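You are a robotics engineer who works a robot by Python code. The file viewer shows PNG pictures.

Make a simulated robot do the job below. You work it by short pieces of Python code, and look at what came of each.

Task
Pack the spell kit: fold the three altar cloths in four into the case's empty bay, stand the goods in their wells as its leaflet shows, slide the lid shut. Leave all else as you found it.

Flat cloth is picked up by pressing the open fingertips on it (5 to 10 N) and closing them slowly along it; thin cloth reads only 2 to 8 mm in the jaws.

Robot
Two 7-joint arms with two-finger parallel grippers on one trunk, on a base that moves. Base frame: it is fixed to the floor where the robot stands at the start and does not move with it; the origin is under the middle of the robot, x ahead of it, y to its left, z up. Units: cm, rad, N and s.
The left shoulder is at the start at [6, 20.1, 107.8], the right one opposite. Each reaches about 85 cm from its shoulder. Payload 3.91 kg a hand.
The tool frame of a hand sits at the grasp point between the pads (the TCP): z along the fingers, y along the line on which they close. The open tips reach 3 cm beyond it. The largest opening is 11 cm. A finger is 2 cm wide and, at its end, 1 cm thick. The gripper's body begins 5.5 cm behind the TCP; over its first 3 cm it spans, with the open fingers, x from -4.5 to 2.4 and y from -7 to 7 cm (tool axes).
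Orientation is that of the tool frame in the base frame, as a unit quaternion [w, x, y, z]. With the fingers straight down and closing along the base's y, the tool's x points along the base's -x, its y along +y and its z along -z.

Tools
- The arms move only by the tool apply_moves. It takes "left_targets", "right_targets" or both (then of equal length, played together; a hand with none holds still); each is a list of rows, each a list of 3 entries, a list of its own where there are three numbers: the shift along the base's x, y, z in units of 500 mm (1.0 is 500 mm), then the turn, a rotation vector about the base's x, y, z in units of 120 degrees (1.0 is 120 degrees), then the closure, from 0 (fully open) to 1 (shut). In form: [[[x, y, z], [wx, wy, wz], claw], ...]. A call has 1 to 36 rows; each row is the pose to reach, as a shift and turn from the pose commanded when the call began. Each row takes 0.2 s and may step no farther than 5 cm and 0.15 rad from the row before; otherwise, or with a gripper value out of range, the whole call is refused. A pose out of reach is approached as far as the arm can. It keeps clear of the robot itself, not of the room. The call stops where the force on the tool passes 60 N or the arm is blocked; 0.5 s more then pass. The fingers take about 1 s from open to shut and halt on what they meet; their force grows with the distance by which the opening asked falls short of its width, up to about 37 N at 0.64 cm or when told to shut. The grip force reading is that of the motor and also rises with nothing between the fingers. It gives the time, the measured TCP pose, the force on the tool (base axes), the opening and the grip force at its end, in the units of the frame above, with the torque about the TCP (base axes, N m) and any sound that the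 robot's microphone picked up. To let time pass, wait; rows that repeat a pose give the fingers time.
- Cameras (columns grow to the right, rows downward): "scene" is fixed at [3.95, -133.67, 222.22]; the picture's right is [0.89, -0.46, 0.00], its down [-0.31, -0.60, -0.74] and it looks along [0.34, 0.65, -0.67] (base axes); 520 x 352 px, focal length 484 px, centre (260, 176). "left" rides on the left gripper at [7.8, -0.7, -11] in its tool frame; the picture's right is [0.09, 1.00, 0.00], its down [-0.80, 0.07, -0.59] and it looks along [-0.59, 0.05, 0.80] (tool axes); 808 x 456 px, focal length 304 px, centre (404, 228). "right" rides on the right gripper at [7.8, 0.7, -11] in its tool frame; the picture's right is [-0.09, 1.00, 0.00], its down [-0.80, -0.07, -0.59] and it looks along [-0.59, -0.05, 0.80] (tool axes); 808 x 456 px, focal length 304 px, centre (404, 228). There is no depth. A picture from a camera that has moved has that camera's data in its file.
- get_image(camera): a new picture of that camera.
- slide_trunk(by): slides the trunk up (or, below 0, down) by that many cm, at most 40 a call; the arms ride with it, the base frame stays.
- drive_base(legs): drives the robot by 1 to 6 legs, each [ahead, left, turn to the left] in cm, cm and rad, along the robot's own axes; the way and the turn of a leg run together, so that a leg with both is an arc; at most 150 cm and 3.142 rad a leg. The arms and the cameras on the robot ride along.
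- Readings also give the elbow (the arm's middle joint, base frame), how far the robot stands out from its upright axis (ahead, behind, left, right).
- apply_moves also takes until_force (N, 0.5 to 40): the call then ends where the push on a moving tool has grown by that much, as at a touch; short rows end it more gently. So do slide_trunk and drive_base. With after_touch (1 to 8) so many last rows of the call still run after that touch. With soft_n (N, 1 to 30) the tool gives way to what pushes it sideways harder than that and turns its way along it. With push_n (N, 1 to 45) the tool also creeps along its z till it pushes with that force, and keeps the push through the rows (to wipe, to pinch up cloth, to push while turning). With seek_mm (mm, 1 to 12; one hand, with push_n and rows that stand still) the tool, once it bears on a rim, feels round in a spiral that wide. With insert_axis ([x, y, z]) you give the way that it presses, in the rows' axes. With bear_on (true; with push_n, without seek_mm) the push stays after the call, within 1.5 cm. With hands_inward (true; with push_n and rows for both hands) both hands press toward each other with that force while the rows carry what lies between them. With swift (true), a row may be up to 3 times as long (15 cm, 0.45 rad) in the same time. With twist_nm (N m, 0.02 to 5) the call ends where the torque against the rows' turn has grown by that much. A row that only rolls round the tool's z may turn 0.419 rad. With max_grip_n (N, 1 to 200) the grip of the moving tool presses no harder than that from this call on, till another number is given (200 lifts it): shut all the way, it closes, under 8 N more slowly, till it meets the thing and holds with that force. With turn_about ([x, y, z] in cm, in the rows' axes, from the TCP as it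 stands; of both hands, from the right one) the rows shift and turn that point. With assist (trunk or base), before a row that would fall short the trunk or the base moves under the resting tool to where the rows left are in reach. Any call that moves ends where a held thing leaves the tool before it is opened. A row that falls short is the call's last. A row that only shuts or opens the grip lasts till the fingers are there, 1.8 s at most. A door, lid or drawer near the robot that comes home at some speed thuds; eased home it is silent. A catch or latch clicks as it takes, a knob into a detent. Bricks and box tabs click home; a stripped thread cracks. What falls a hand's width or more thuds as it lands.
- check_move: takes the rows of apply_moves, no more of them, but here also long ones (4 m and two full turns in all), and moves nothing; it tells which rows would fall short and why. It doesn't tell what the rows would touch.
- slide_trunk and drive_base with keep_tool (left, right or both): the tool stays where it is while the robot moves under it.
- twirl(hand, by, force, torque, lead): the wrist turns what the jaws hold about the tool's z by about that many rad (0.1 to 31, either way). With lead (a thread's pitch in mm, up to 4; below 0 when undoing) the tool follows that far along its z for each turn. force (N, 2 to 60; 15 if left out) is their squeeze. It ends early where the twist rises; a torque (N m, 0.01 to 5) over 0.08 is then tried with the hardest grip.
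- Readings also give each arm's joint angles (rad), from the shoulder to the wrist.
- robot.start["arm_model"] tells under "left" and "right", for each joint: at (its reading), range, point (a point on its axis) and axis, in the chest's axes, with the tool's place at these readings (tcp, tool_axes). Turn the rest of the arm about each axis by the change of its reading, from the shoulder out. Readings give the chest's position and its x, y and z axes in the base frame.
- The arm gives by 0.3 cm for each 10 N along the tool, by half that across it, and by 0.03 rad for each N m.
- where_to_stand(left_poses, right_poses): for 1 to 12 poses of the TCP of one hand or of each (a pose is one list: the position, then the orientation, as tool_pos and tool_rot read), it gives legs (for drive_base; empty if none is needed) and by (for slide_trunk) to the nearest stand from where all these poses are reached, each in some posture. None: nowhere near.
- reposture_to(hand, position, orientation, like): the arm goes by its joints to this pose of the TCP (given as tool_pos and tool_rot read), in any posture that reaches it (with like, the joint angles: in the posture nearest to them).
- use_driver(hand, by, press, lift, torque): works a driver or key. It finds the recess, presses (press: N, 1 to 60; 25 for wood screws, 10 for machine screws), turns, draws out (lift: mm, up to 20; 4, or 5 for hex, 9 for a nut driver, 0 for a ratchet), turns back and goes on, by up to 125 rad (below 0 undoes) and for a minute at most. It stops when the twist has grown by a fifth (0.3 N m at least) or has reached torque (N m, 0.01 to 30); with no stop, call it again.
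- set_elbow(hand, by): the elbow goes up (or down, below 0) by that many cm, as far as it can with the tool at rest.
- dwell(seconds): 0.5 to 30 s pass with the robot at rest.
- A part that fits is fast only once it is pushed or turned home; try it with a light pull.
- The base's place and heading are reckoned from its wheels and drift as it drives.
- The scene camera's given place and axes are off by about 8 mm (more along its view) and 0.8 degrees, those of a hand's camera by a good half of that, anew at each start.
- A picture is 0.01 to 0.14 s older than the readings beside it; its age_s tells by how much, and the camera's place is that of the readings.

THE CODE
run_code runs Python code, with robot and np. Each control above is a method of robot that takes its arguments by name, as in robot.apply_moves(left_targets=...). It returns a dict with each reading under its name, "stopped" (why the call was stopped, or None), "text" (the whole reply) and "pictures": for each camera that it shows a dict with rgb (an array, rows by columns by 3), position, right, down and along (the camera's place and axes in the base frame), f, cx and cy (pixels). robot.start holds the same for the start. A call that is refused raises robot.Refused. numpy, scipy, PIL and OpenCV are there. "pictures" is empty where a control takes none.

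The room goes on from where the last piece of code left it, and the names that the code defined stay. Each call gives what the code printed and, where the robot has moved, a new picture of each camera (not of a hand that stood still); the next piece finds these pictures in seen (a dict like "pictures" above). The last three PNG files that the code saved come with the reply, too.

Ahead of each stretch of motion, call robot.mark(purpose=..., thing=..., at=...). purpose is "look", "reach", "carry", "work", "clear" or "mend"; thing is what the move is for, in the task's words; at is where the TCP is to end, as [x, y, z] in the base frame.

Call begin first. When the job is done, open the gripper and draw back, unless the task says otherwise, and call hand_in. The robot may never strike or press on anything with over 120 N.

Request:
begin()

```text
The code runs in /workdir/runs/start0.
time_s: 0.0
left_tool_pos: [44.42, -3.6, 107.15]
left_tool_rot: [-0.001, 0.0, 1.0, 0.001]
left_force: [0.0, 0.0, 0.0]
left_ft_torque: [0.0, 0.0, 0.0]
left_width: 11.0
left_finger_force: 0.2
left_joint angles: [-0.717, 0.677, -0.106, 1.426, -0.225, 1.258, 0.719]
left_elbow: [21.9, 16.1, 137.3]
right_tool_pos: [30.92, -41.09, 100.17]
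right_tool_rot: [-0.001, 0.0, 1.0, 0.001]
right_force: [0.0, 0.0, 0.0]
right_ft_torque: [0.0, 0.0, 0.0]
right_width: 11.0
right_finger_force: 0.2
right_joint angles: [0.438, 0.04, -0.113, 2.011, -0.365, 0.934, -0.356]
right_elbow: [7.2, -32.3, 139.3]
trunk travel left (down, up): [-52.2, 6.8]
robot x, y, heading: [0.15, -0.09, 0.002]
stands out: [50.0, 29.0, 30.0, 48.0]
chest position: [0.16, -0.11, 107.78]
chest axes: [[1.0, 0.0, -0.0014], [0.0, 1.0, 0.001], [0.0014, -0.001, 1.0]]
at 0 s; pictures: scene, right, left
```

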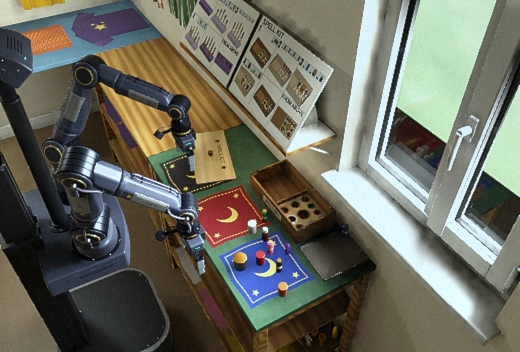

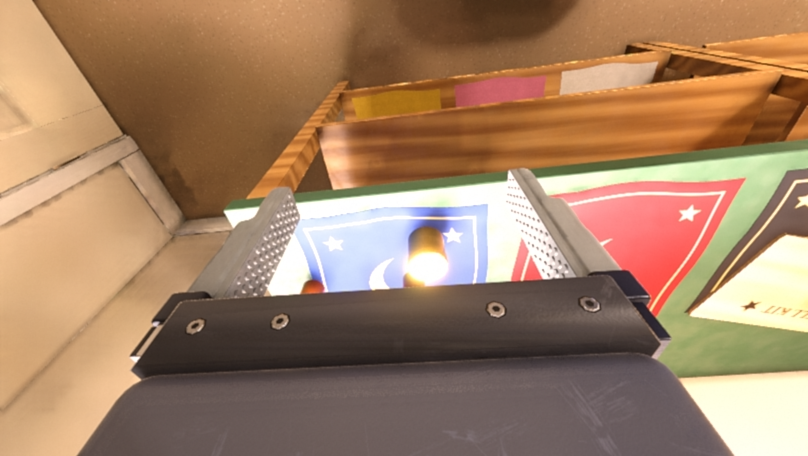

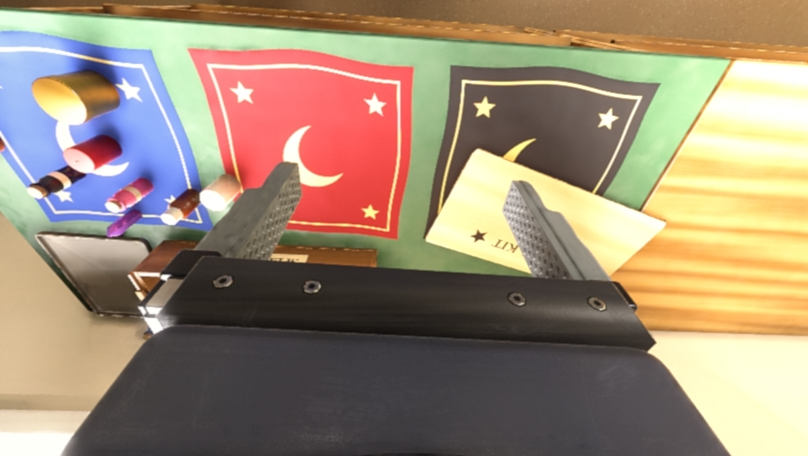

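```python
from PIL import Image
import os, json
print(robot.start.keys())
P=robot.start['pictures']
for k,v in P.items():
    print(k,{a:(b if a!='rgb' else b.shape) for a,b in v.items()})
print(robot.start['arm_model'])
im=Image.fromarray(P['scene']['rgb'])
im.crop((140,110,400,340)).resize((1300,1150),Image.LANCZOS).save('a.png')
im.crop((170,0,350,160)).resize((1260,1120),Image.LANCZOS).save('b.png')
print(os.getcwd(), os.listdir('.'))
```

```text
dict_keys(['stopped', 'text', 'time_s', 'left_tool_pos', 'left_tool_rot', 'left_force', 'left_ft_torque', 'left_width', 'left_finger_force', 'left_joint angles', 'left_elbow', 'right_tool_pos', 'right_tool_rot', 'right_force', 'right_ft_torque', 'right_width', 'right_finger_force', 'right_joint angles', 'right_elbow', 'trunk travel left (down, up)', 'robot x, y, heading', 'stands out', 'chest position', 'chest axes', 'pictures', 'arm_model'])
scene {'position': array([   3.95, -133.67,  222.22]), 'right': array([ 0.8856, -0.4644,  0.    ]), 'down': array([-0.3134, -0.5976, -0.738 ]), 'along': array([ 0.3428,  0.6536, -0.6748]), 'f': 483.6, 'cx': 260.0, 'cy': 176.0, 'age_s': 0.072, 'rgb': (352, 520, 3)}
right {'position': array([ 23.12, -40.44, 111.21]), 'right': array([0.0881, 0.9961, 0.0017]), 'down': array([ 0.8019, -0.072 ,  0.5932]), 'along': array([ 0.591 , -0.0509, -0.8051]), 'f': 303.8, 'cx': 404.0, 'cy': 228.0, 'age_s': 0.079, 'rgb': (456, 808, 3)}
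left {'position': array([ 36.62,  -4.25, 118.08]), 'right': array([-0.0868,  0.9963,  0.0014]), 'down': array([0.802 , 0.069 , 0.5934]), 'along': array([ 0.5911,  0.0526, -0.805 ]), 'f': 303.8, 'cx': 404.0, 'cy': 228.0, 'age_s': 0.089, 'rgb': (456, 808, 3)}
{'left': {'at': [-0.71785, 0.67701, -0.10716, 1.42593, -0.22532, 1.25838, 0.71977], 'range': [[-2.25147, 2.25147], [-1.46608, 2.05949], [-2.56563, 2.56563], [0.03491, 2.6529], [-2.86234, 2.86234], [-2.00713, 2.00713], [-3.00197, 3.00197]], 'point': [[5.87, 14.72, -15.1], [5.84, 20.25, 0.01], [10.62, 19.05, 8.88], [21.75, 16.23, 29.56], [28.9, 9.96, 26.51], [44.08, -3.36, 20.03], [44.1, -3.37, 13.03]], 'axis': [[-0.0014, 0.3439, 0.939], [0.6581, 0.7073, -0.2581], [-0.4706, 0.1189, -0.8743], [0.5915, 0.7778, -0.2126], [-0.7158, 0.6279, 0.3056], [0.6595, 0.7517, 0.0002], [-0.0015, 0.0011, 1.0]], 'slides': [False, False, False, False, False, False, False], 'tcp': [44.12, -3.38, -0.47], 'tool_axes': [[-1.0, 0.0004, -0.0015], [0.0004, 1.0, -0.0011], [0.0015, -0.0011, -1.0]]}, 'right': {'at': [0.43895, 0.04067, -0.11275, 2.01132, -0.36565, 0.93393, -0.3557], 'range': [[-2.25147, 2.25147], [-1.46608, 2.05949], [-2.56563, 2.56563], [0.03491, 2.6529], [-2.86234, 2.86234], [-2.00713, 2.00713], [-3.00197, 3.00197]], 'point': [[5.87, -14.53, -15.07], [5.84, -20.03, 0.05], [6.21, -23.66, 9.51], [7.05, -32.13, 31.59], [14.58, -34.92, 25.67], [30.6, -40.86, 13.08], [30.61, -40.87, 6.08]], 'axis': [[0.0014, 0.3419, -0.9397], [0.4245, 0.8506, 0.3101], [0.0355, -0.3579, 0.9331], [0.5236, 0.802, 0.2877], [0.7548, -0.28, -0.5932], [0.3477, 0.9376, -0.0002], [0.0016, -0.0008, -1.0]], 'slides': [False, False, False, False, False, False, False], 'tcp': [30.63, -40.88, -7.42], 'tool_axes': [[-1.0, -0.0006, -0.0016], [-0.0006, 1.0, -0.0008], [0.0016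, -0.0008, -1.0]]}}
/workdir/runs/start0 ['now.json', '.link', '.new', 'a.png', '.mark', '.shown', 'printed.txt', 'pics', 'b.png']
at 0 s; pictures: a.png, b.png
```

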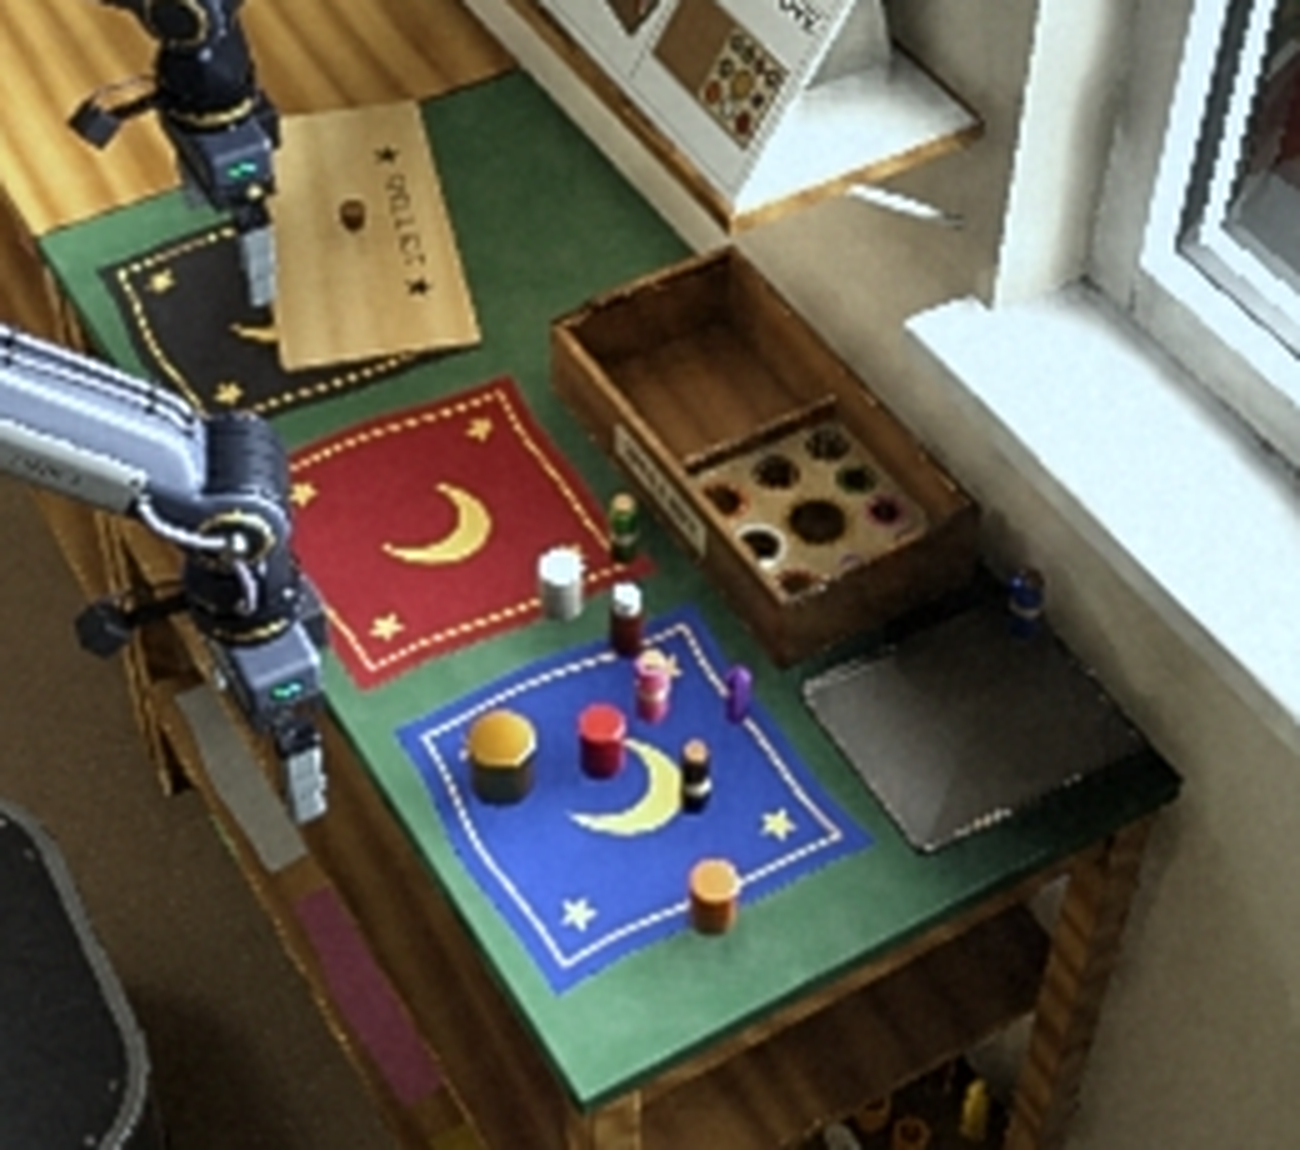

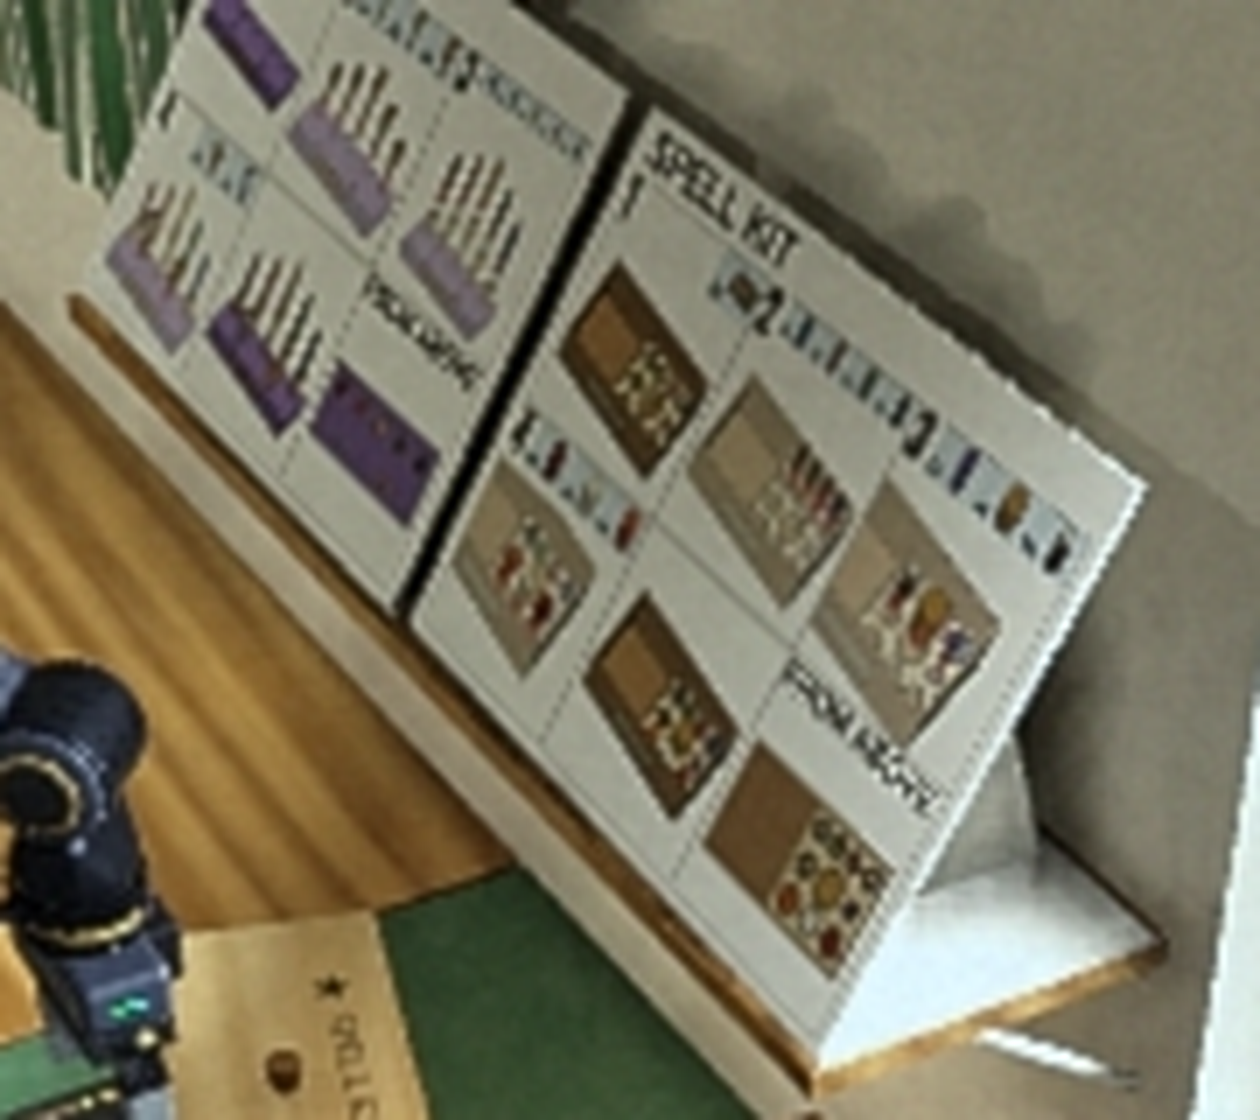

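```python
from scipy.spatial.transform import Rotation as Rot
def ray(c,u,v):
    d=np.array(c['along'])+np.array(c['right'])*(u-c['cx'])/c['f']+np.array(c['down'])*(v-c['cy'])/c['f']
    return np.array(c['position'],float),d/np.linalg.norm(d)
def onz(c,u,v,z):
    o,d=ray(c,u,v); return o+d*(z-o[2])/d[2]
def proj(c,p):
    q=np.array(p,float)-c['position']; 
    M=np.array([c['right'],c['down'],c['along']]).T
    a=np.linalg.solve(M,q.T).T
    return np.stack([c['cx']+c['f']*a[...,0]/a[...,2], c['cy']+c['f']*a[...,1]/a[...,2]],-1)
def tri(*obs):
    A=np.zeros((3,3));b=np.zeros(3);R=[]
    for c,u,v in obs:
        o,d=ray(c,u,v);M=np.eye(3)-np.outer(d,d);A+=M;b+=M@o;R.append((o,M))
    p=np.linalg.solve(A,b)
    return p.round(2),[round(float(np.linalg.norm(M@(p-o))),2) for o,M in R]
def crop(c,box,s,name,grid=20,rot=False,gamma=1):
    from PIL import ImageDraw
    rgb=c['rgb'] if isinstance(c,dict) else c
    if gamma!=1: rgb=(255*(rgb/255.)**gamma).astype(np.uint8)
    x0,y0,x1,y1=box
    im=Image.fromarray(rgb).crop(box).resize((int((x1-x0)*s),int((y1-y0)*s)),Image.BICUBIC)
    d=ImageDraw.Draw(im)
    if grid:
        for x in range((x0//grid+1)*grid,x1,grid):
            X=(x-x0+0.5)*s; d.line([X,0,X,8],fill=(0,255,255)); d.text((X+2,8),str(x),fill=(0,255,255))
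            for y in range((y0//grid+1)*grid,y1,grid):
                Y=(y-y0+0.5)*s; d.line([X-2,Y,X+2,Y],fill=(0,255,255)); d.line([X,Y-2,X,Y+2],fill=(0,255,255))
        for y in range((y0//grid+1)*grid,y1,grid):
            Y=(y-y0+0.5)*s; d.line([0,Y,8,Y],fill=(0,255,255)); d.text((10,Y-4),str(y),fill=(0,255,255))
    if rot: im=im.rotate(180)
    im.save(name)
S,L,R=P['scene'],P['left'],P['right']
def s5(x,y): return (S,140+x/5-.5,110+y/5-.5)
print(tri(s5(387,628),(L,241,93)))
print(tri(s5(302,492),(L,374,104),(R,688,213)))
print(tri(s5(481,430),(L,370,212)))
print(tri(s5(161,279),(L,607,118)))
print(tri(s5(229,393),(L,484,107)))
print(tri(s5(578,913),(R,333,244)))
print(tri((L,129,90),(R,453,236)))
print(tri(s5(585,1100),(R,225,209)))
crop(L,(0,0,420,330),3,'a.png'); crop(L,(400,0,808,330),3,'b.png')
```

```text
(array([ 45.3 , -20.78,  83.47]), [0.41, 0.41])
(array([45.47, -6.78, 82.49]), [2.32, 0.39, 2.27])
(array([59.25, -6.67, 84.87]), [0.38, 0.38])
(array([41.1 , 11.18, 95.39]), [0.91, 0.91])
(array([43.09,  4.09, 87.9 ]), [0.72, 0.72])
(array([ 45.41, -50.46,  83.88]), [0.57, 0.57])
(array([ 47.83, -36.02,  79.6 ]), [0.32, 0.32])
(array([ 40.07, -61.99,  82.54]), [0.29, 0.29])
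at 0 s; pictures: a.png, b.png
```

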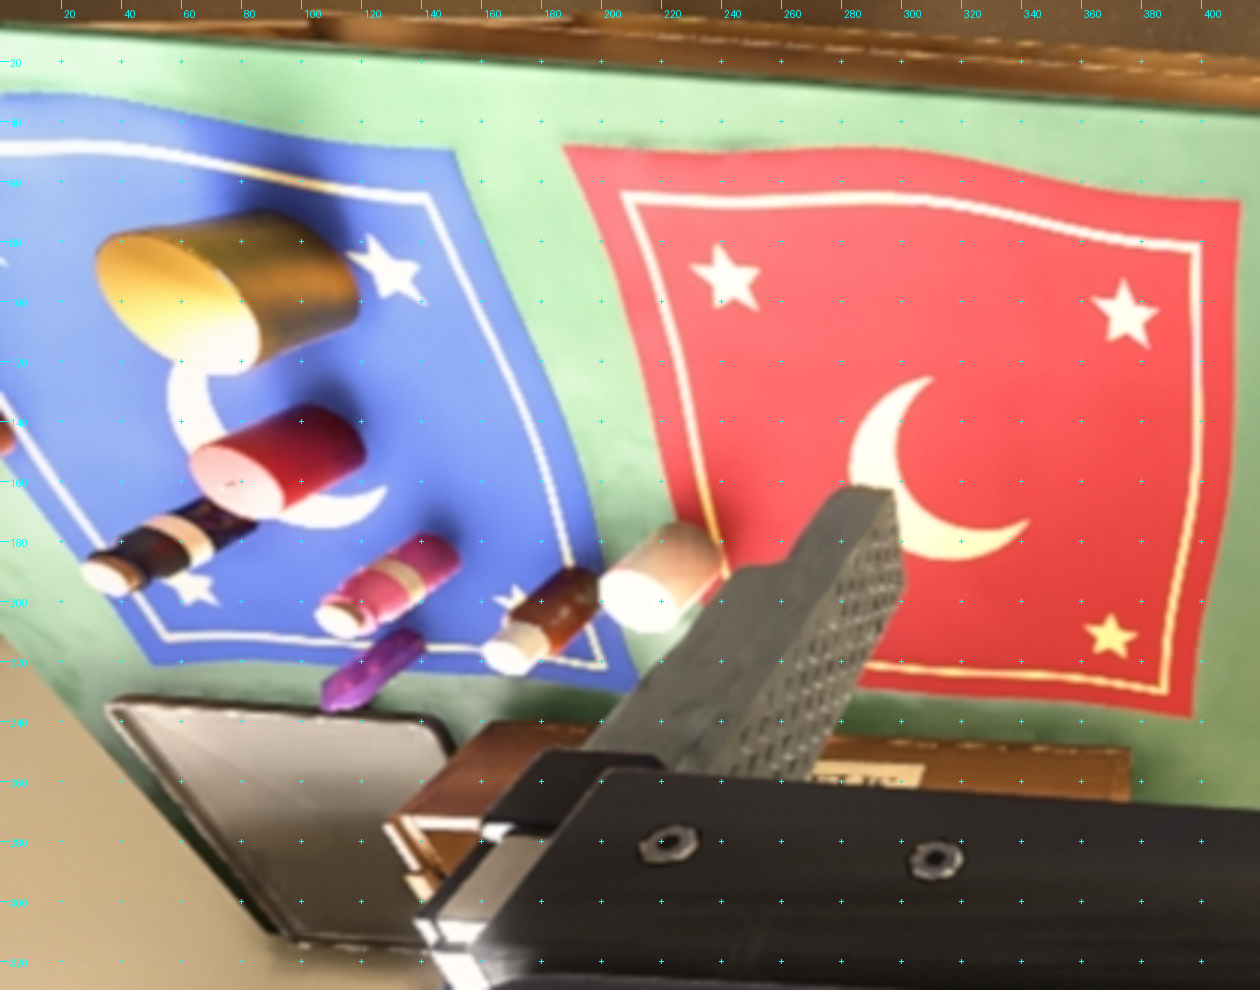

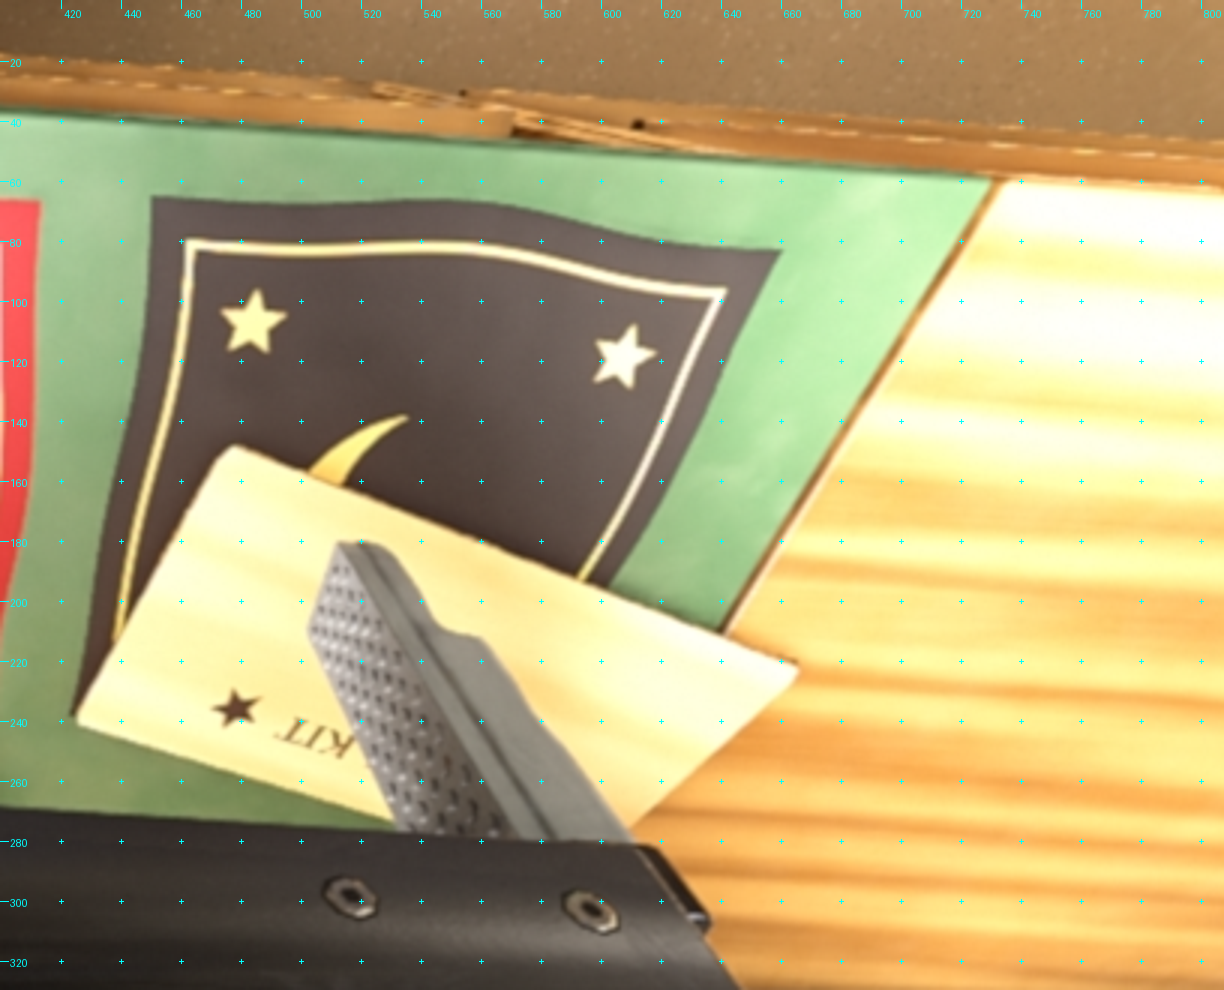

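```python
import cv2
from PIL import ImageDraw
def ortho(c,z,xr=(35,100),yr=(-70,45),s=11,name=None,grid=5,gamma=1,pts=None):
    xs=np.arange(xr[1],xr[0],-1/s); ys=np.arange(yr[1],yr[0],-1/s)
    X,Y=np.meshgrid(xs,ys,indexing='ij')
    p=np.stack([X,Y,np.full_like(X,z)],-1).reshape(-1,3)
    uv=proj(c,p).reshape(X.shape+(2,)).astype(np.float32)
    rgb=c['rgb']
    if gamma!=1: rgb=(255*(rgb/255.)**gamma).astype(np.uint8)
    out=cv2.remap(rgb,uv[...,0],uv[...,1],cv2.INTER_CUBIC)
    im=Image.fromarray(out); d=ImageDraw.Draw(im)
    if grid:
        for x in np.arange(np.ceil(xr[0]/grid)*grid,xr[1],grid):
            r=(xr[1]-x)*s; d.text((0,r-5),'%g'%x,fill=(0,255,255))
            for y in np.arange(np.ceil(yr[0]/grid)*grid,yr[1],grid):
                cc=(yr[1]-y)*s; d.line([cc-2,r,cc+2,r],fill=(0,255,255)); d.line([cc,r-2,cc,r+2],fill=(0,255,255))
        for y in np.arange(np.ceil(yr[0]/grid)*grid,yr[1],grid):
            d.text(((yr[1]-y)*s-6,0),'%g'%y,fill=(0,255,255))
    if pts is not None:
        for q in pts:
            r=(xr[1]-q[0])*s; cc=(yr[1]-q[1])*s; d.ellipse([cc-3,r-3,cc+3,r+3],outline=(255,0,255))
    if name: im.save(name)
    return out
_=ortho(S,83,name='a.png');_=ortho(L,83,name='b.png');_=ortho(R,83,name='c.png')
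```

```text
at 0 s; pictures: a.png, b.png, c.png
```

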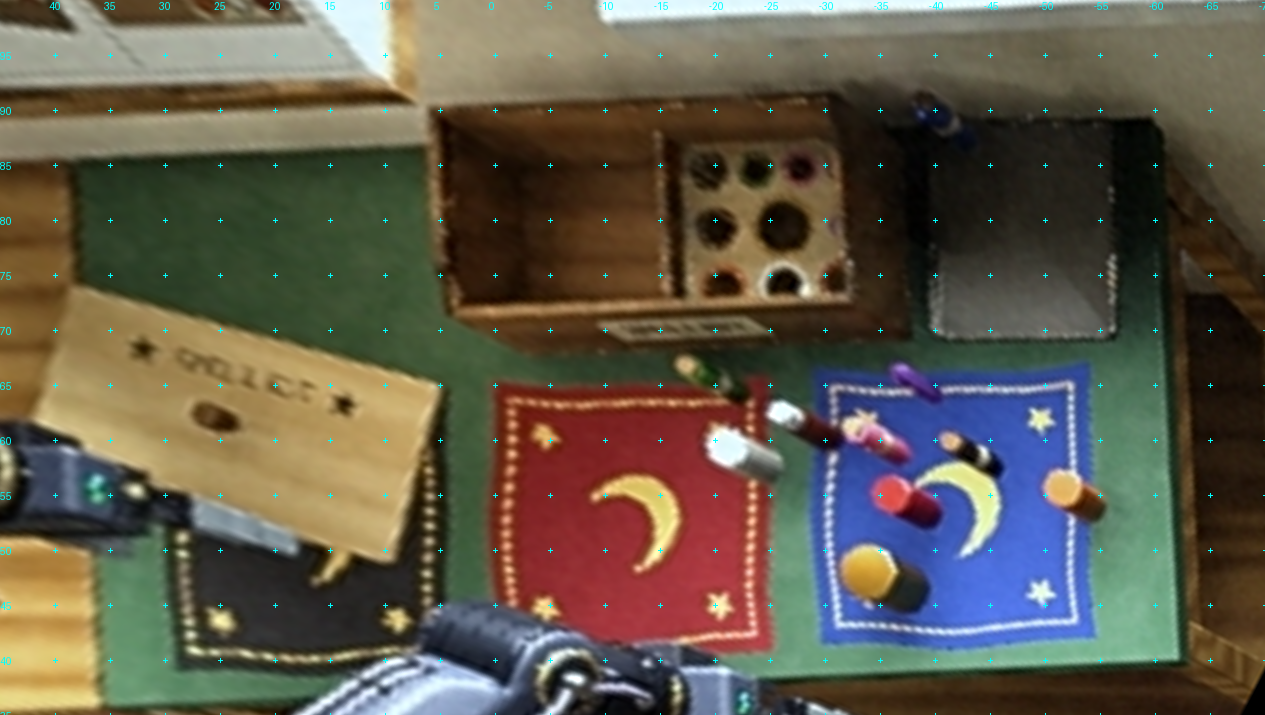

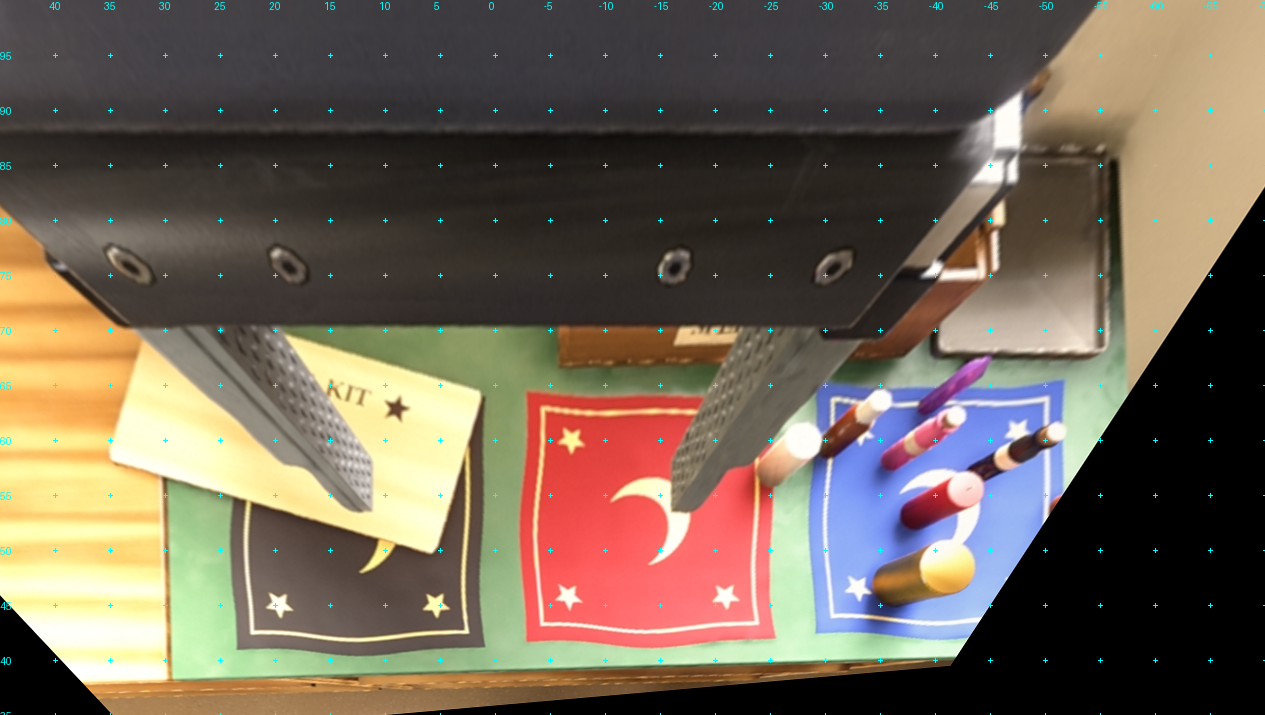

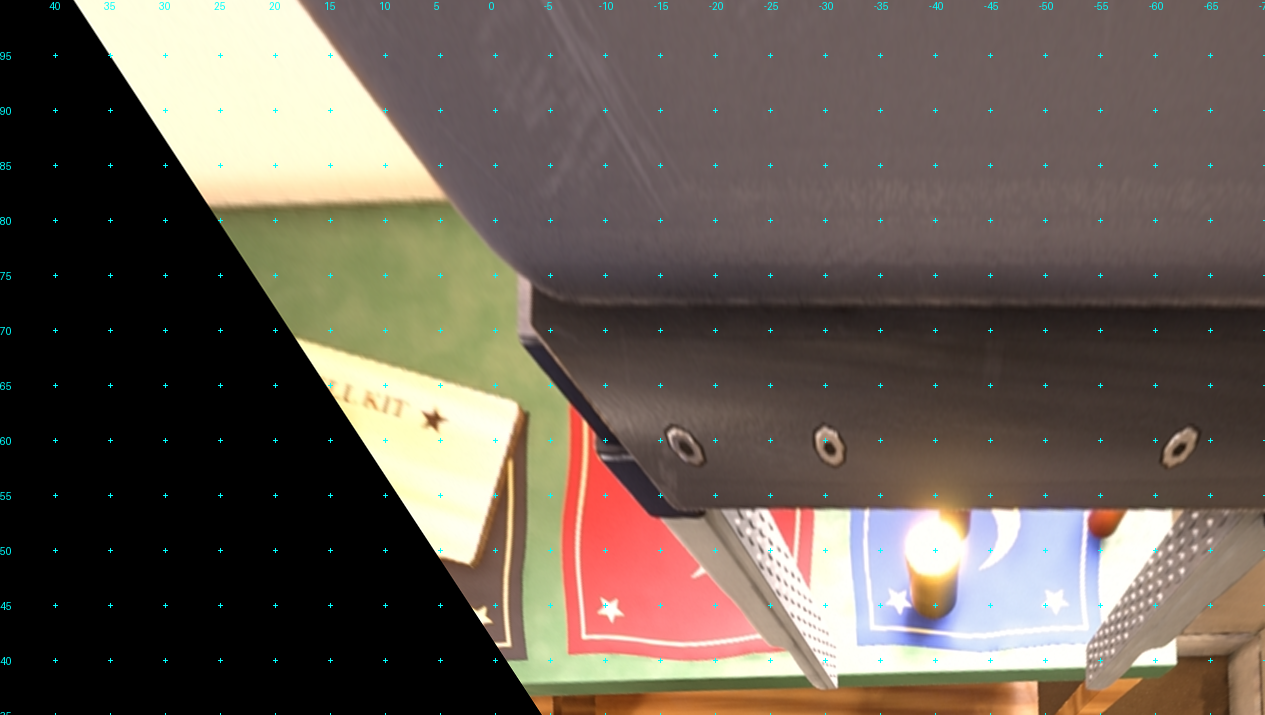

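```python
from scipy.optimize import least_squares
crop(R,(200,150,808,340),2.2,'a.png')
obs=[ # scene, left, right
 (s5(387,628)[1:],(241.5,93),None),
 (s5(302,492)[1:],(374,104.5),(688,213)),
 (s5(481,430)[1:],(369.5,212),None),
 (s5(161,279)[1:],(607,118.5),None),
 (s5(229,393)[1:],(484,107),(806,200)),
 (s5(578,913)[1:],None,(333,244)),
 (None,(129,90),(453,236)),
 (s5(585,1100)[1:],None,(225,209)),
 (s5(778,823)[1:],(64,196),None),
 (s5(873,848)[1:],(51,221),None),
 (s5(512,374)[1:],(397,238),None),
 (s5(365,690)[1:],(187,48),None),
 (s5(397,730)[1:],(150,49),(489,204)),
 (s5(37,238)[1:],(731,58),None),
]
def adj(c,p):
    r=Rot.from_rotvec(p[3:6]); d=dict(c); d['position']=np.array(c['position'])+p[:3]
    for k in('right','down','along'): d[k]=r.apply(c[k])
    return d
def res(p):
    cs=[adj(S,p[1:7]),adj(L,p[7:13]),adj(R,p[13:19])]; r=[]
    for i,o in enumerate(obs):
        q=np.r_[p[19+2*i:21+2*i],p[0]]
        for c,uv in zip(cs,o):
            if uv is not None: r+=list((proj(c,q)-uv)/0.7)
    r+=list(p[1:4]/0.8)+list(p[4:7]/0.014)
    for k in(7,13): r+=list(p[k:k+3]/0.4)+list(p[k+3:k+6]/0.007)
    return np.array(r)
p0=np.r_[80,np.zeros(18),np.concatenate([onz(L,*o[1],80)[:2] if o[1] else onz(R,*o[2],80)[:2] for o in obs])]
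sol=least_squares(res,p0); print(sol.x[:19].round(3)); print(sol.x[19:].reshape(-1,2).round(1)); print(np.abs(sol.fun).round(1))
S2=adj(S,sol.x[1:7]); ZT=sol.x[0]
_=ortho(S2,ZT,name='b.png')
def onx(c,u,v,x):
    o,d=ray(c,u,v); return o+d*(x-o[0])/d[0]
print(onz(S2,*s5(1182,778)[1:],ZT),onz(S2,*s5(520,70)[1:],ZT))
for x in(86,88,90): print(onx(S2,336,135,x))
```

```text
[ 7.9514e+01 -2.2800e-01 -3.2000e-02 -2.0500e-01 -1.9000e-02 -1.0000e-03
 -1.5000e-02  1.0400e-01  3.7000e-02  1.4900e-01 -1.0000e-03 -4.0000e-03
  2.0000e-03 -4.7000e-02 -2.9000e-02 -9.7000e-02 -1.0000e-03  2.0000e-03
  4.0000e-03]
[[ 47.1 -22.8]
 [ 46.9  -6.9]
 [ 62.8  -7.2]
 [ 46.1  22.1]
 [ 46.1   6.4]
 [ 48.  -52.1]
 [ 48.  -36. ]
 [ 41.5 -64.2]
 [ 64.  -52. ]
 [ 68.9 -56.7]
 [ 67.5  -2.6]
 [ 42.9 -27.7]
 [ 43.4 -31.8]
 [ 38.4  32.7]]
[0.4 0.3 0.  0.1 0.4 0.1 0.5 0.7 0.3 0.7 0.3 0.5 0.1 0.2 0.3 0.5 0.1 0.
 0.3 0.3 0.3 0.1 0.2 0.1 0.8 0.7 0.3 0.3 0.4 0.4 0.4 0.4 1.4 0.  0.2 0.7
 0.4 0.  0.1 0.2 0.3 1.1 0.2 0.2 1.  0.3 0.1 0.5 0.1 0.9 0.2 0.1 0.8 0.
 0.2 0.5 0.4 0.6 0.4 0.2 0.  0.1 0.3 0.  0.3 1.3 0.1 1.1 0.3 0.1 0.4 0.2
 0.5 0.3 0.1 0.1 0.2 0.1 0.3 0.6]
[ 91.59467891 -62.37723615  79.51378992] [87.65841927 34.56037394 79.51378992]
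[ 86.         -36.57296093 123.10044516]
[ 88.         -34.21197107 120.69606598]
[ 90.         -31.8509812  118.29168679]
at 0 s; pictures: a.png, b.png
```

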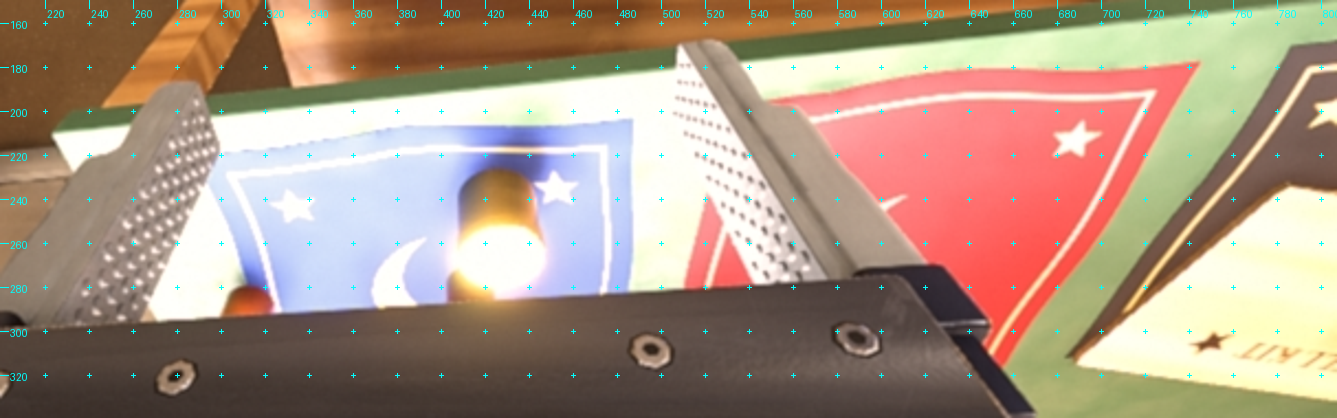

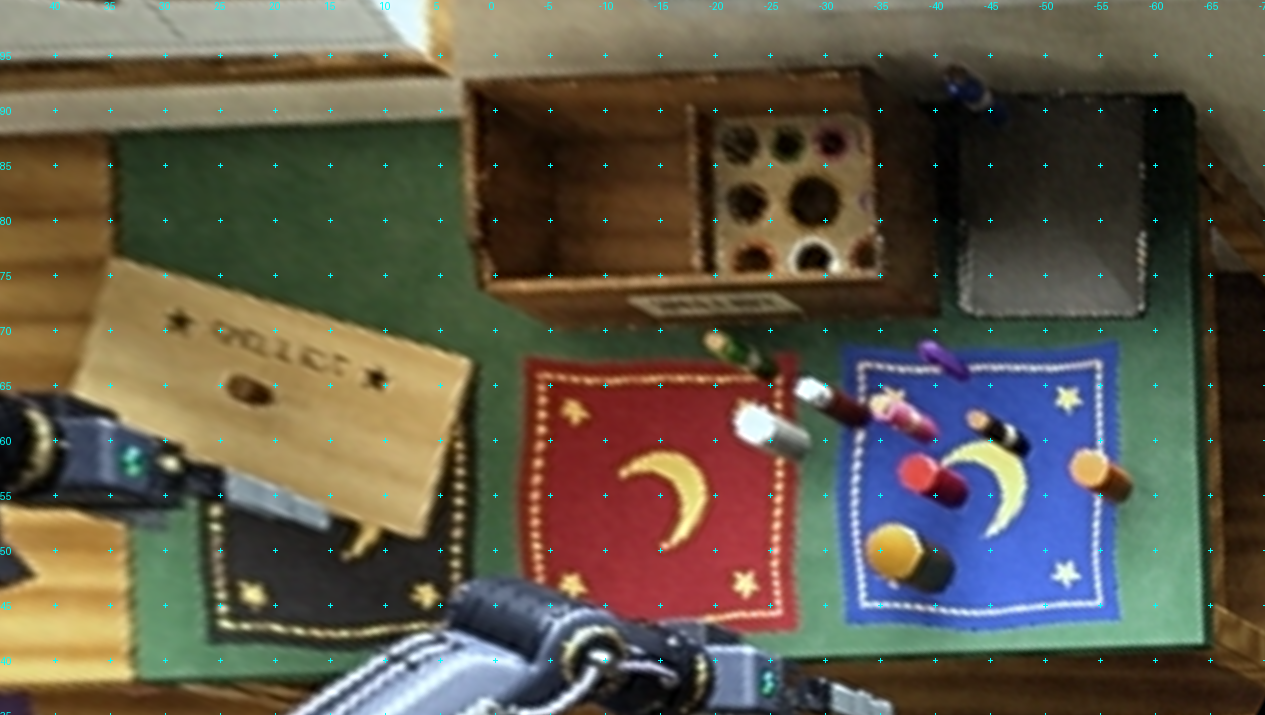

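```python
crop(S,(0,180,260,352),5,'a.png',gamma=0.6)
crop(S,(240,110,420,290),6,'b.png',gamma=0.8,grid=10)
for x in(90,91,92,93):
    p=onx(S2,336,135,x); print(x,p.round(1),onz(S2,286.5,155,p[2]).round(1),onz(S2,180,42,p[2]).round(1), 'sill',onx(S2,334,170,x).round(1),onz(S2,321,174,onx(S2,334,170,x)[2]).round(1))
R0=Rot.from_quat([0,1,0,0])
def ori(tilt=0,yaw=0,roll=0):
    return Rot.from_euler('z',yaw,degrees=True)*Rot.from_euler('y',-tilt,degrees=True)*R0*Rot.from_euler('z',roll,degrees=True)
def q2r(q): return Rot.from_quat([q[1],q[2],q[3],q[0]])
def r2q(r): q=r.as_quat(); return [float(q[3]),float(q[0]),float(q[1]),float(q[2])]
for t in(0,20,30,45):
    r=robot.where_to_stand(right_poses=[[86,-30,88]+r2q(ori(t))]); print(t,r['text'])
```

```text
90 [ 90.  -31.9 118.3] [ 69.5 -32.9 118.3] [ 67.   54.4 118.3] sill [ 90.  -33.6 103.4] [ 84.6 -33.2 103.4]
91 [ 91.  -30.7 117.1] [ 70.3 -31.8 117.1] [ 67.7  56.6 117.1] sill [ 91.  -32.5 102. ] [ 85.6 -32.  102. ]
92 [ 92.  -29.5 115.9] [ 71.1 -30.6 115.9] [ 68.5  58.8 115.9] sill [ 92.  -31.3 100.6] [ 86.5 -30.9 100.6]
93 [ 93.  -28.3 114.7] [ 71.8 -29.4 114.7] [ 69.2  61.  114.7] sill [ 93.  -30.2  99.2] [ 87.4 -29.7  99.2]
0 legs: [[7.5, -22.5, 0.0], [0.0, 0.0, 1.047]]
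by: 0.0
20 legs: [[7.5, -15.0, 0.0], [0.0, 0.0, 1.047]]
by: 0.0
30 legs: [[7.5, -7.5, 0.0], [0.0, 0.0, 0.524]]
by: 0.0
45 legs: [[7.5, 0.0, 0.0], [0.0, 0.0, 0.524]]
by: 0.0
at 0 s; pictures: scene, a.png, b.png
```

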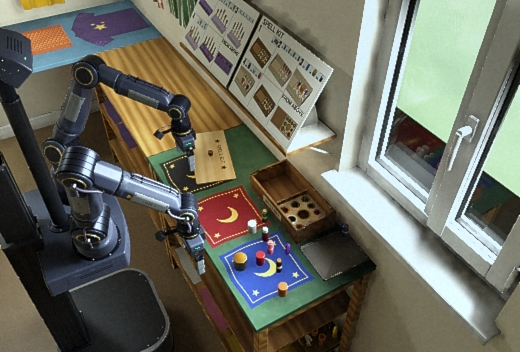

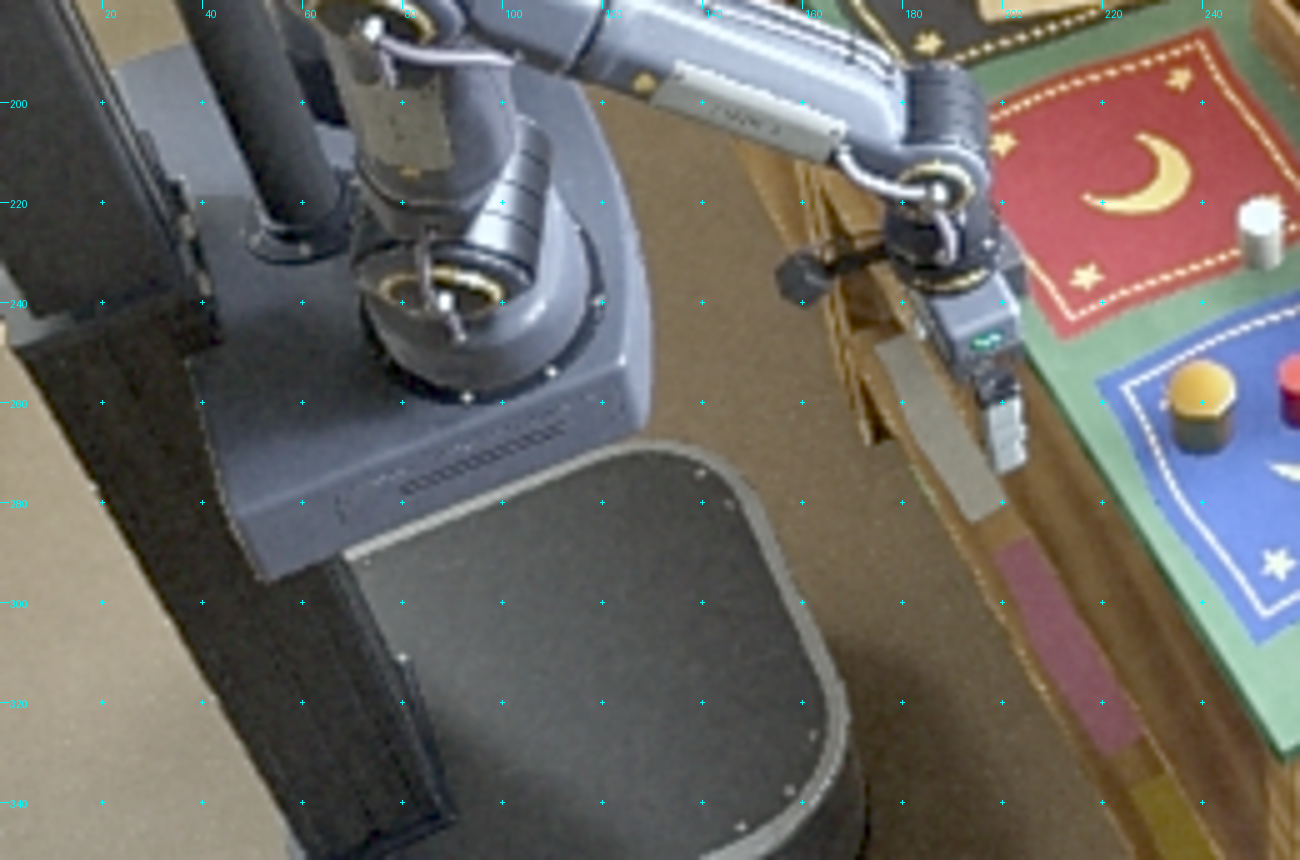

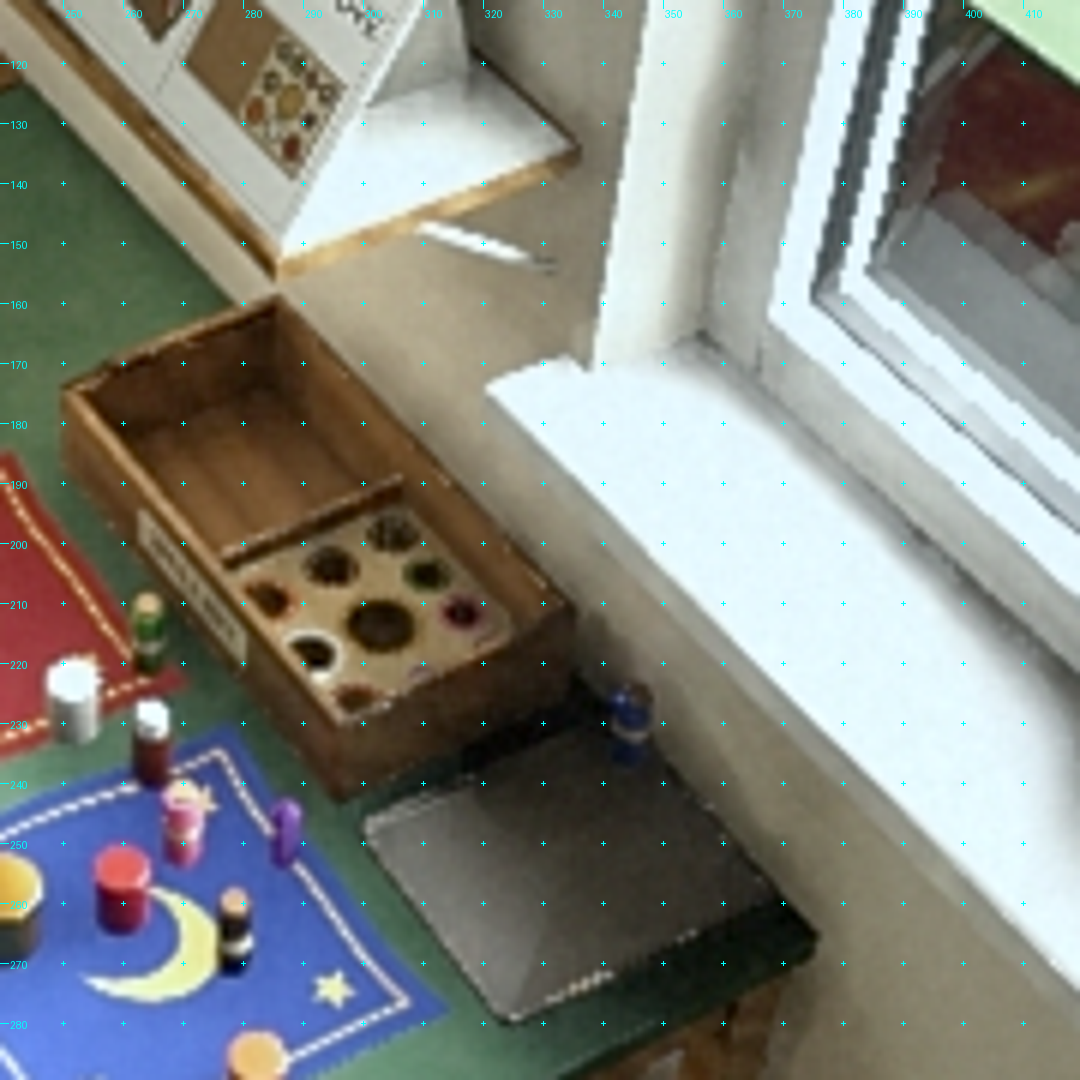

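```python
for z in (20,25,30,35,40):
    print(z,onz(S2,100,278,z).round(1),onz(S2,143,350,z).round(1),onz(S2,160,295,z).round(1),onz(S2,168,318,z).round(1))
print('chest front',[onz(S2,125,230,z).round(1) for z in (85,90,95)])
# under-table shelf edge & leg
print(tri((S2,173,268),(R,628,48)), onz(R,345,85,0), onz(R,628,48,0))
AM=robot.start['arm_model']
def fk(hand,q,chest):
    m=AM[hand]; T=np.eye(4); pts=[]
    for i in range(7):
        a=np.array(m['axis'][i]);a/=np.linalg.norm(a);p=np.array(m['point'][i])
        pts.append((T@np.r_[p,1])[:3]+chest)
        Rm=Rot.from_rotvec(a*(q[i]-m['at'][i])).as_matrix();A=np.eye(4);A[:3,:3]=Rm;A[:3,3]=p-Rm@p;T=T@A
    return (T@np.r_[m['tcp'],1])[:3]+chest, Rot.from_matrix(T[:3,:3]@np.array(m['tool_axes']).T),np.array(pts)
def ik(hand,pos,rot,q0,chest,w=0.3):
    rg=np.array(AM[hand]['range']); q0=np.clip(q0,rg[:,0]+.031,rg[:,1]-.031)
    def f(q):
        p,r,_=fk(hand,q,chest); return np.r_[p-pos,(r*rot.inv()).as_rotvec()*30,w*(q-q0)]
    s=least_squares(f,q0,bounds=(rg[:,0]+.03,rg[:,1]-.03))
    return s.x,np.linalg.norm(s.fun[:6])
print(fk('right',robot.start['right_joint angles'],np.array(robot.start['chest position']))[0])
for h in('left','right'):
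    p=np.array(AM[h]['point']);print(np.linalg.norm(p[3]-p[1]),np.linalg.norm(p[5]-p[3]))
```

```text
20 [ 2.4 25.8 20. ] [  9.  -20.4  20. ] [25.2  2.6 20. ] [ 24.2 -10.9  20. ]
25 [ 2.5 21.8 25. ] [  8.9 -23.2  25. ] [24.7 -0.8 25. ] [ 23.7 -13.9  25. ]
30 [ 2.5 17.9 30. ] [  8.8 -26.   30. ] [24.2 -4.2 30. ] [ 23.2 -17.   30. ]
35 [ 2.5 14.  35. ] [  8.6 -28.9  35. ] [23.6 -7.6 35. ] [ 22.7 -20.   35. ]
40 [ 2.6 10.  40. ] [  8.5 -31.7  40. ] [ 23.1 -10.9  40. ] [ 22.2 -23.   40. ]
chest front [array([16.5, -9. , 85. ]), array([ 16.1, -13.6,  90. ]), array([ 15.6, -18.1,  95. ])]
(array([40.62, 31.48, -3.22]), [0.4, 0.4]) [ 43.26034045 -62.01844152   0.        ] [40.52725254 29.46472802  0.        ]
[ 30.81699865 -40.97915407 100.39362995]
33.80075442945024 31.196440502082925
33.80304276244966 31.19992788453204
at 0 s; pictures: none, as the robot has not moved
```

```python
from scipy.spatial.transform import Slerp
st=dict(robot.start); G={'left':0.0,'right':0.0}; PICS=[]
def upd(r):
    for k,v in r.items():
        if k not in('pictures',): st[k]=v
    return r
def pose(h): return np.array(st[h+'_tool_pos'],float), q2r(st[h+'_tool_rot'])
def cl(w): return float(np.clip(1-w/11.0,0,1))
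def show(r=None):
    print('t',st['time_s'],'stopped:',st.get('stopped'))
    for h in('left','right'):
        p,R_=pose(h); z=R_.apply([0,0,1]); y=R_.apply([0,1,0])
        print(' ',h,p.round(2),'z',z.round(2),'y',y.round(2),'F',st[h+'_force'],'w',st[h+'_width'],'gf',st[h+'_finger_force'],'q',np.round(st[h+'_joint angles'],2),'elb',st[h+'_elbow'])
    if r is not None:
        for l in r['text'].split('\n'):
            if not any(l.startswith(k) for k in('left_','right_','time_s','chest axes','trunk travel','stands out')): print('  >',l)
def W(p=None,r=None,w=None,v=4.0,T=0): return dict(p=p,r=r,w=w,v=v,T=T)
def _keys(h,wps,start=None):
    p,r=pose(h) if start is None else start[:2]; g=G[h] if start is None else start[2]
    ks=[(p,r,g)];ds=[]
    for w in wps:
        p2=p if w['p'] is None else np.array(w['p'],float); r2=r if w['r'] is None else w['r']; g2=g if w['w'] is None else cl(w['w'])
        ds.append(max(np.linalg.norm(p2-p)/w['v'],(r2*r.inv()).magnitude()/0.135,w['T'],0.05))
        p,r,g=p2,r2,g2; ks.append((p,r,g))
    return ks,np.array(ds)
def _samp(ks,ds,n,sm):
    ts=np.r_[0,np.cumsum(ds)]; ts=ts/ts[-1]*(n-sm)
    Pp=np.array([k[0] for k in ks]); Gg=np.array([k[2] for k in ks]); sl=Slerp(ts,Rot.concatenate([k[1] for k in ks]))
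    out=[]
    for i in range(1,n+1):
        t=np.clip(np.linspace(i-sm,i,15),0,ts[-1])
        out.append((np.array([np.interp(t,ts,Pp[:,j]).mean() for j in range(3)]),sl(t).mean(),float(np.interp(t,ts,Gg).mean())))
    out[-1]=ks[-1]
    return out
def plan(left=None,right=None,sm=1.5,sync=False):
    K={h:_keys(h,w) for h,w in(('left',left),('right',right)) if w}
    if sync:
        d=np.maximum(K['left'][1],K['right'][1]); K={h:(k[0],d) for h,k in K.items()}
    n=int(np.ceil(max(k[1].sum() for k in K.values())+sm))
    return {h:_samp(k[0],k[1],n,sm) for h,k in K.items()}
def torows(h,seq,base=None):
    p,r=pose(h) if base is None else base
    return [[list(map(float,(a-p)/50)),list(map(float,(b*r.inv()).as_rotvec()/(2*np.pi/3))),float(np.clip(g,0,1))] for a,b,g in seq]
def chk(left=None,right=None,**k):
    pl=plan(left,right,**k); n=len(list(pl.values())[0]); step=int(np.ceil(n/36))
    r=robot.check_move(**{h+'_targets':torows(h,s[::-1][::step][::-1]) for h,s in pl.items()}); print(n,'rows:',r['text'][:900])
def play(pl,quiet=False,**kw):
    n=len(list(pl.values())[0]); base={h:pose(h) for h in pl}; i=0
    while i<n:
        j=min(n,i+36)
        r=upd(robot.apply_moves(**{h+'_targets':torows(h,s[i:j],base[h]) for h,s in pl.items()},**kw))
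        for h,s in pl.items(): G[h]=s[j-1][2]; base[h]=s[j-1][:2]
        if r['stopped']: break
        i=j
    if not quiet: show(r)
    return r
def go(left=None,right=None,sm=1.5,sync=False,**kw): return play(plan(left,right,sm,sync),**kw)
def snap(c):
    r=robot.get_image(camera=c); p=r['pictures'][c]; p['cam']=c; p['t']=st['time_s']; PICS.append(p); return p
for k,v in P.items(): v['cam']=k; v['t']=0; PICS.append(v)
robot.mark(purpose='reach',thing='the case and the cloths on the table',at=[57.4,-18.6,107.2])
r=upd(robot.drive_base(legs=[[13,-15,0.0]])); show(r)
chk(left=[W([57,-12,134],ori(56))])
```

```text
t 6.0 stopped: stopped in leg 1: the robot was blocked (the scanner: something stands in the base's way); the commanded pose is now the measured one
  left [ 55.46 -16.36 107.18] z [-0.  0. -1.] y [0. 1. 0.] F [-0.2, -0.2, -0.1] w 11.0 gf 0.2 q [-0.72  0.68 -0.11  1.42 -0.22  1.26  0.72] elb [33.0, 3.3, 137.3]
  right [ 41.94 -53.87 100.17] z [-0.  0. -1.] y [-0.  1.  0.] F [0.0, 0.0, -0.2] w 11.0 gf 0.0 q [ 0.44  0.04 -0.11  2.01 -0.36  0.94 -0.36] elb [18.3, -45.0, 139.3]
  > robot x, y, heading: [11.27, -13.13, 0.006]
  > chest position: [11.18, -12.87, 107.78]
  > stops so far: 1
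  > stopped in leg 1: the robot was blocked (the scanner: something stands in the base's way); the commanded pose is now the measured one
9 rows: every row is in reach
at 6 s; pictures: scene, right, left
```

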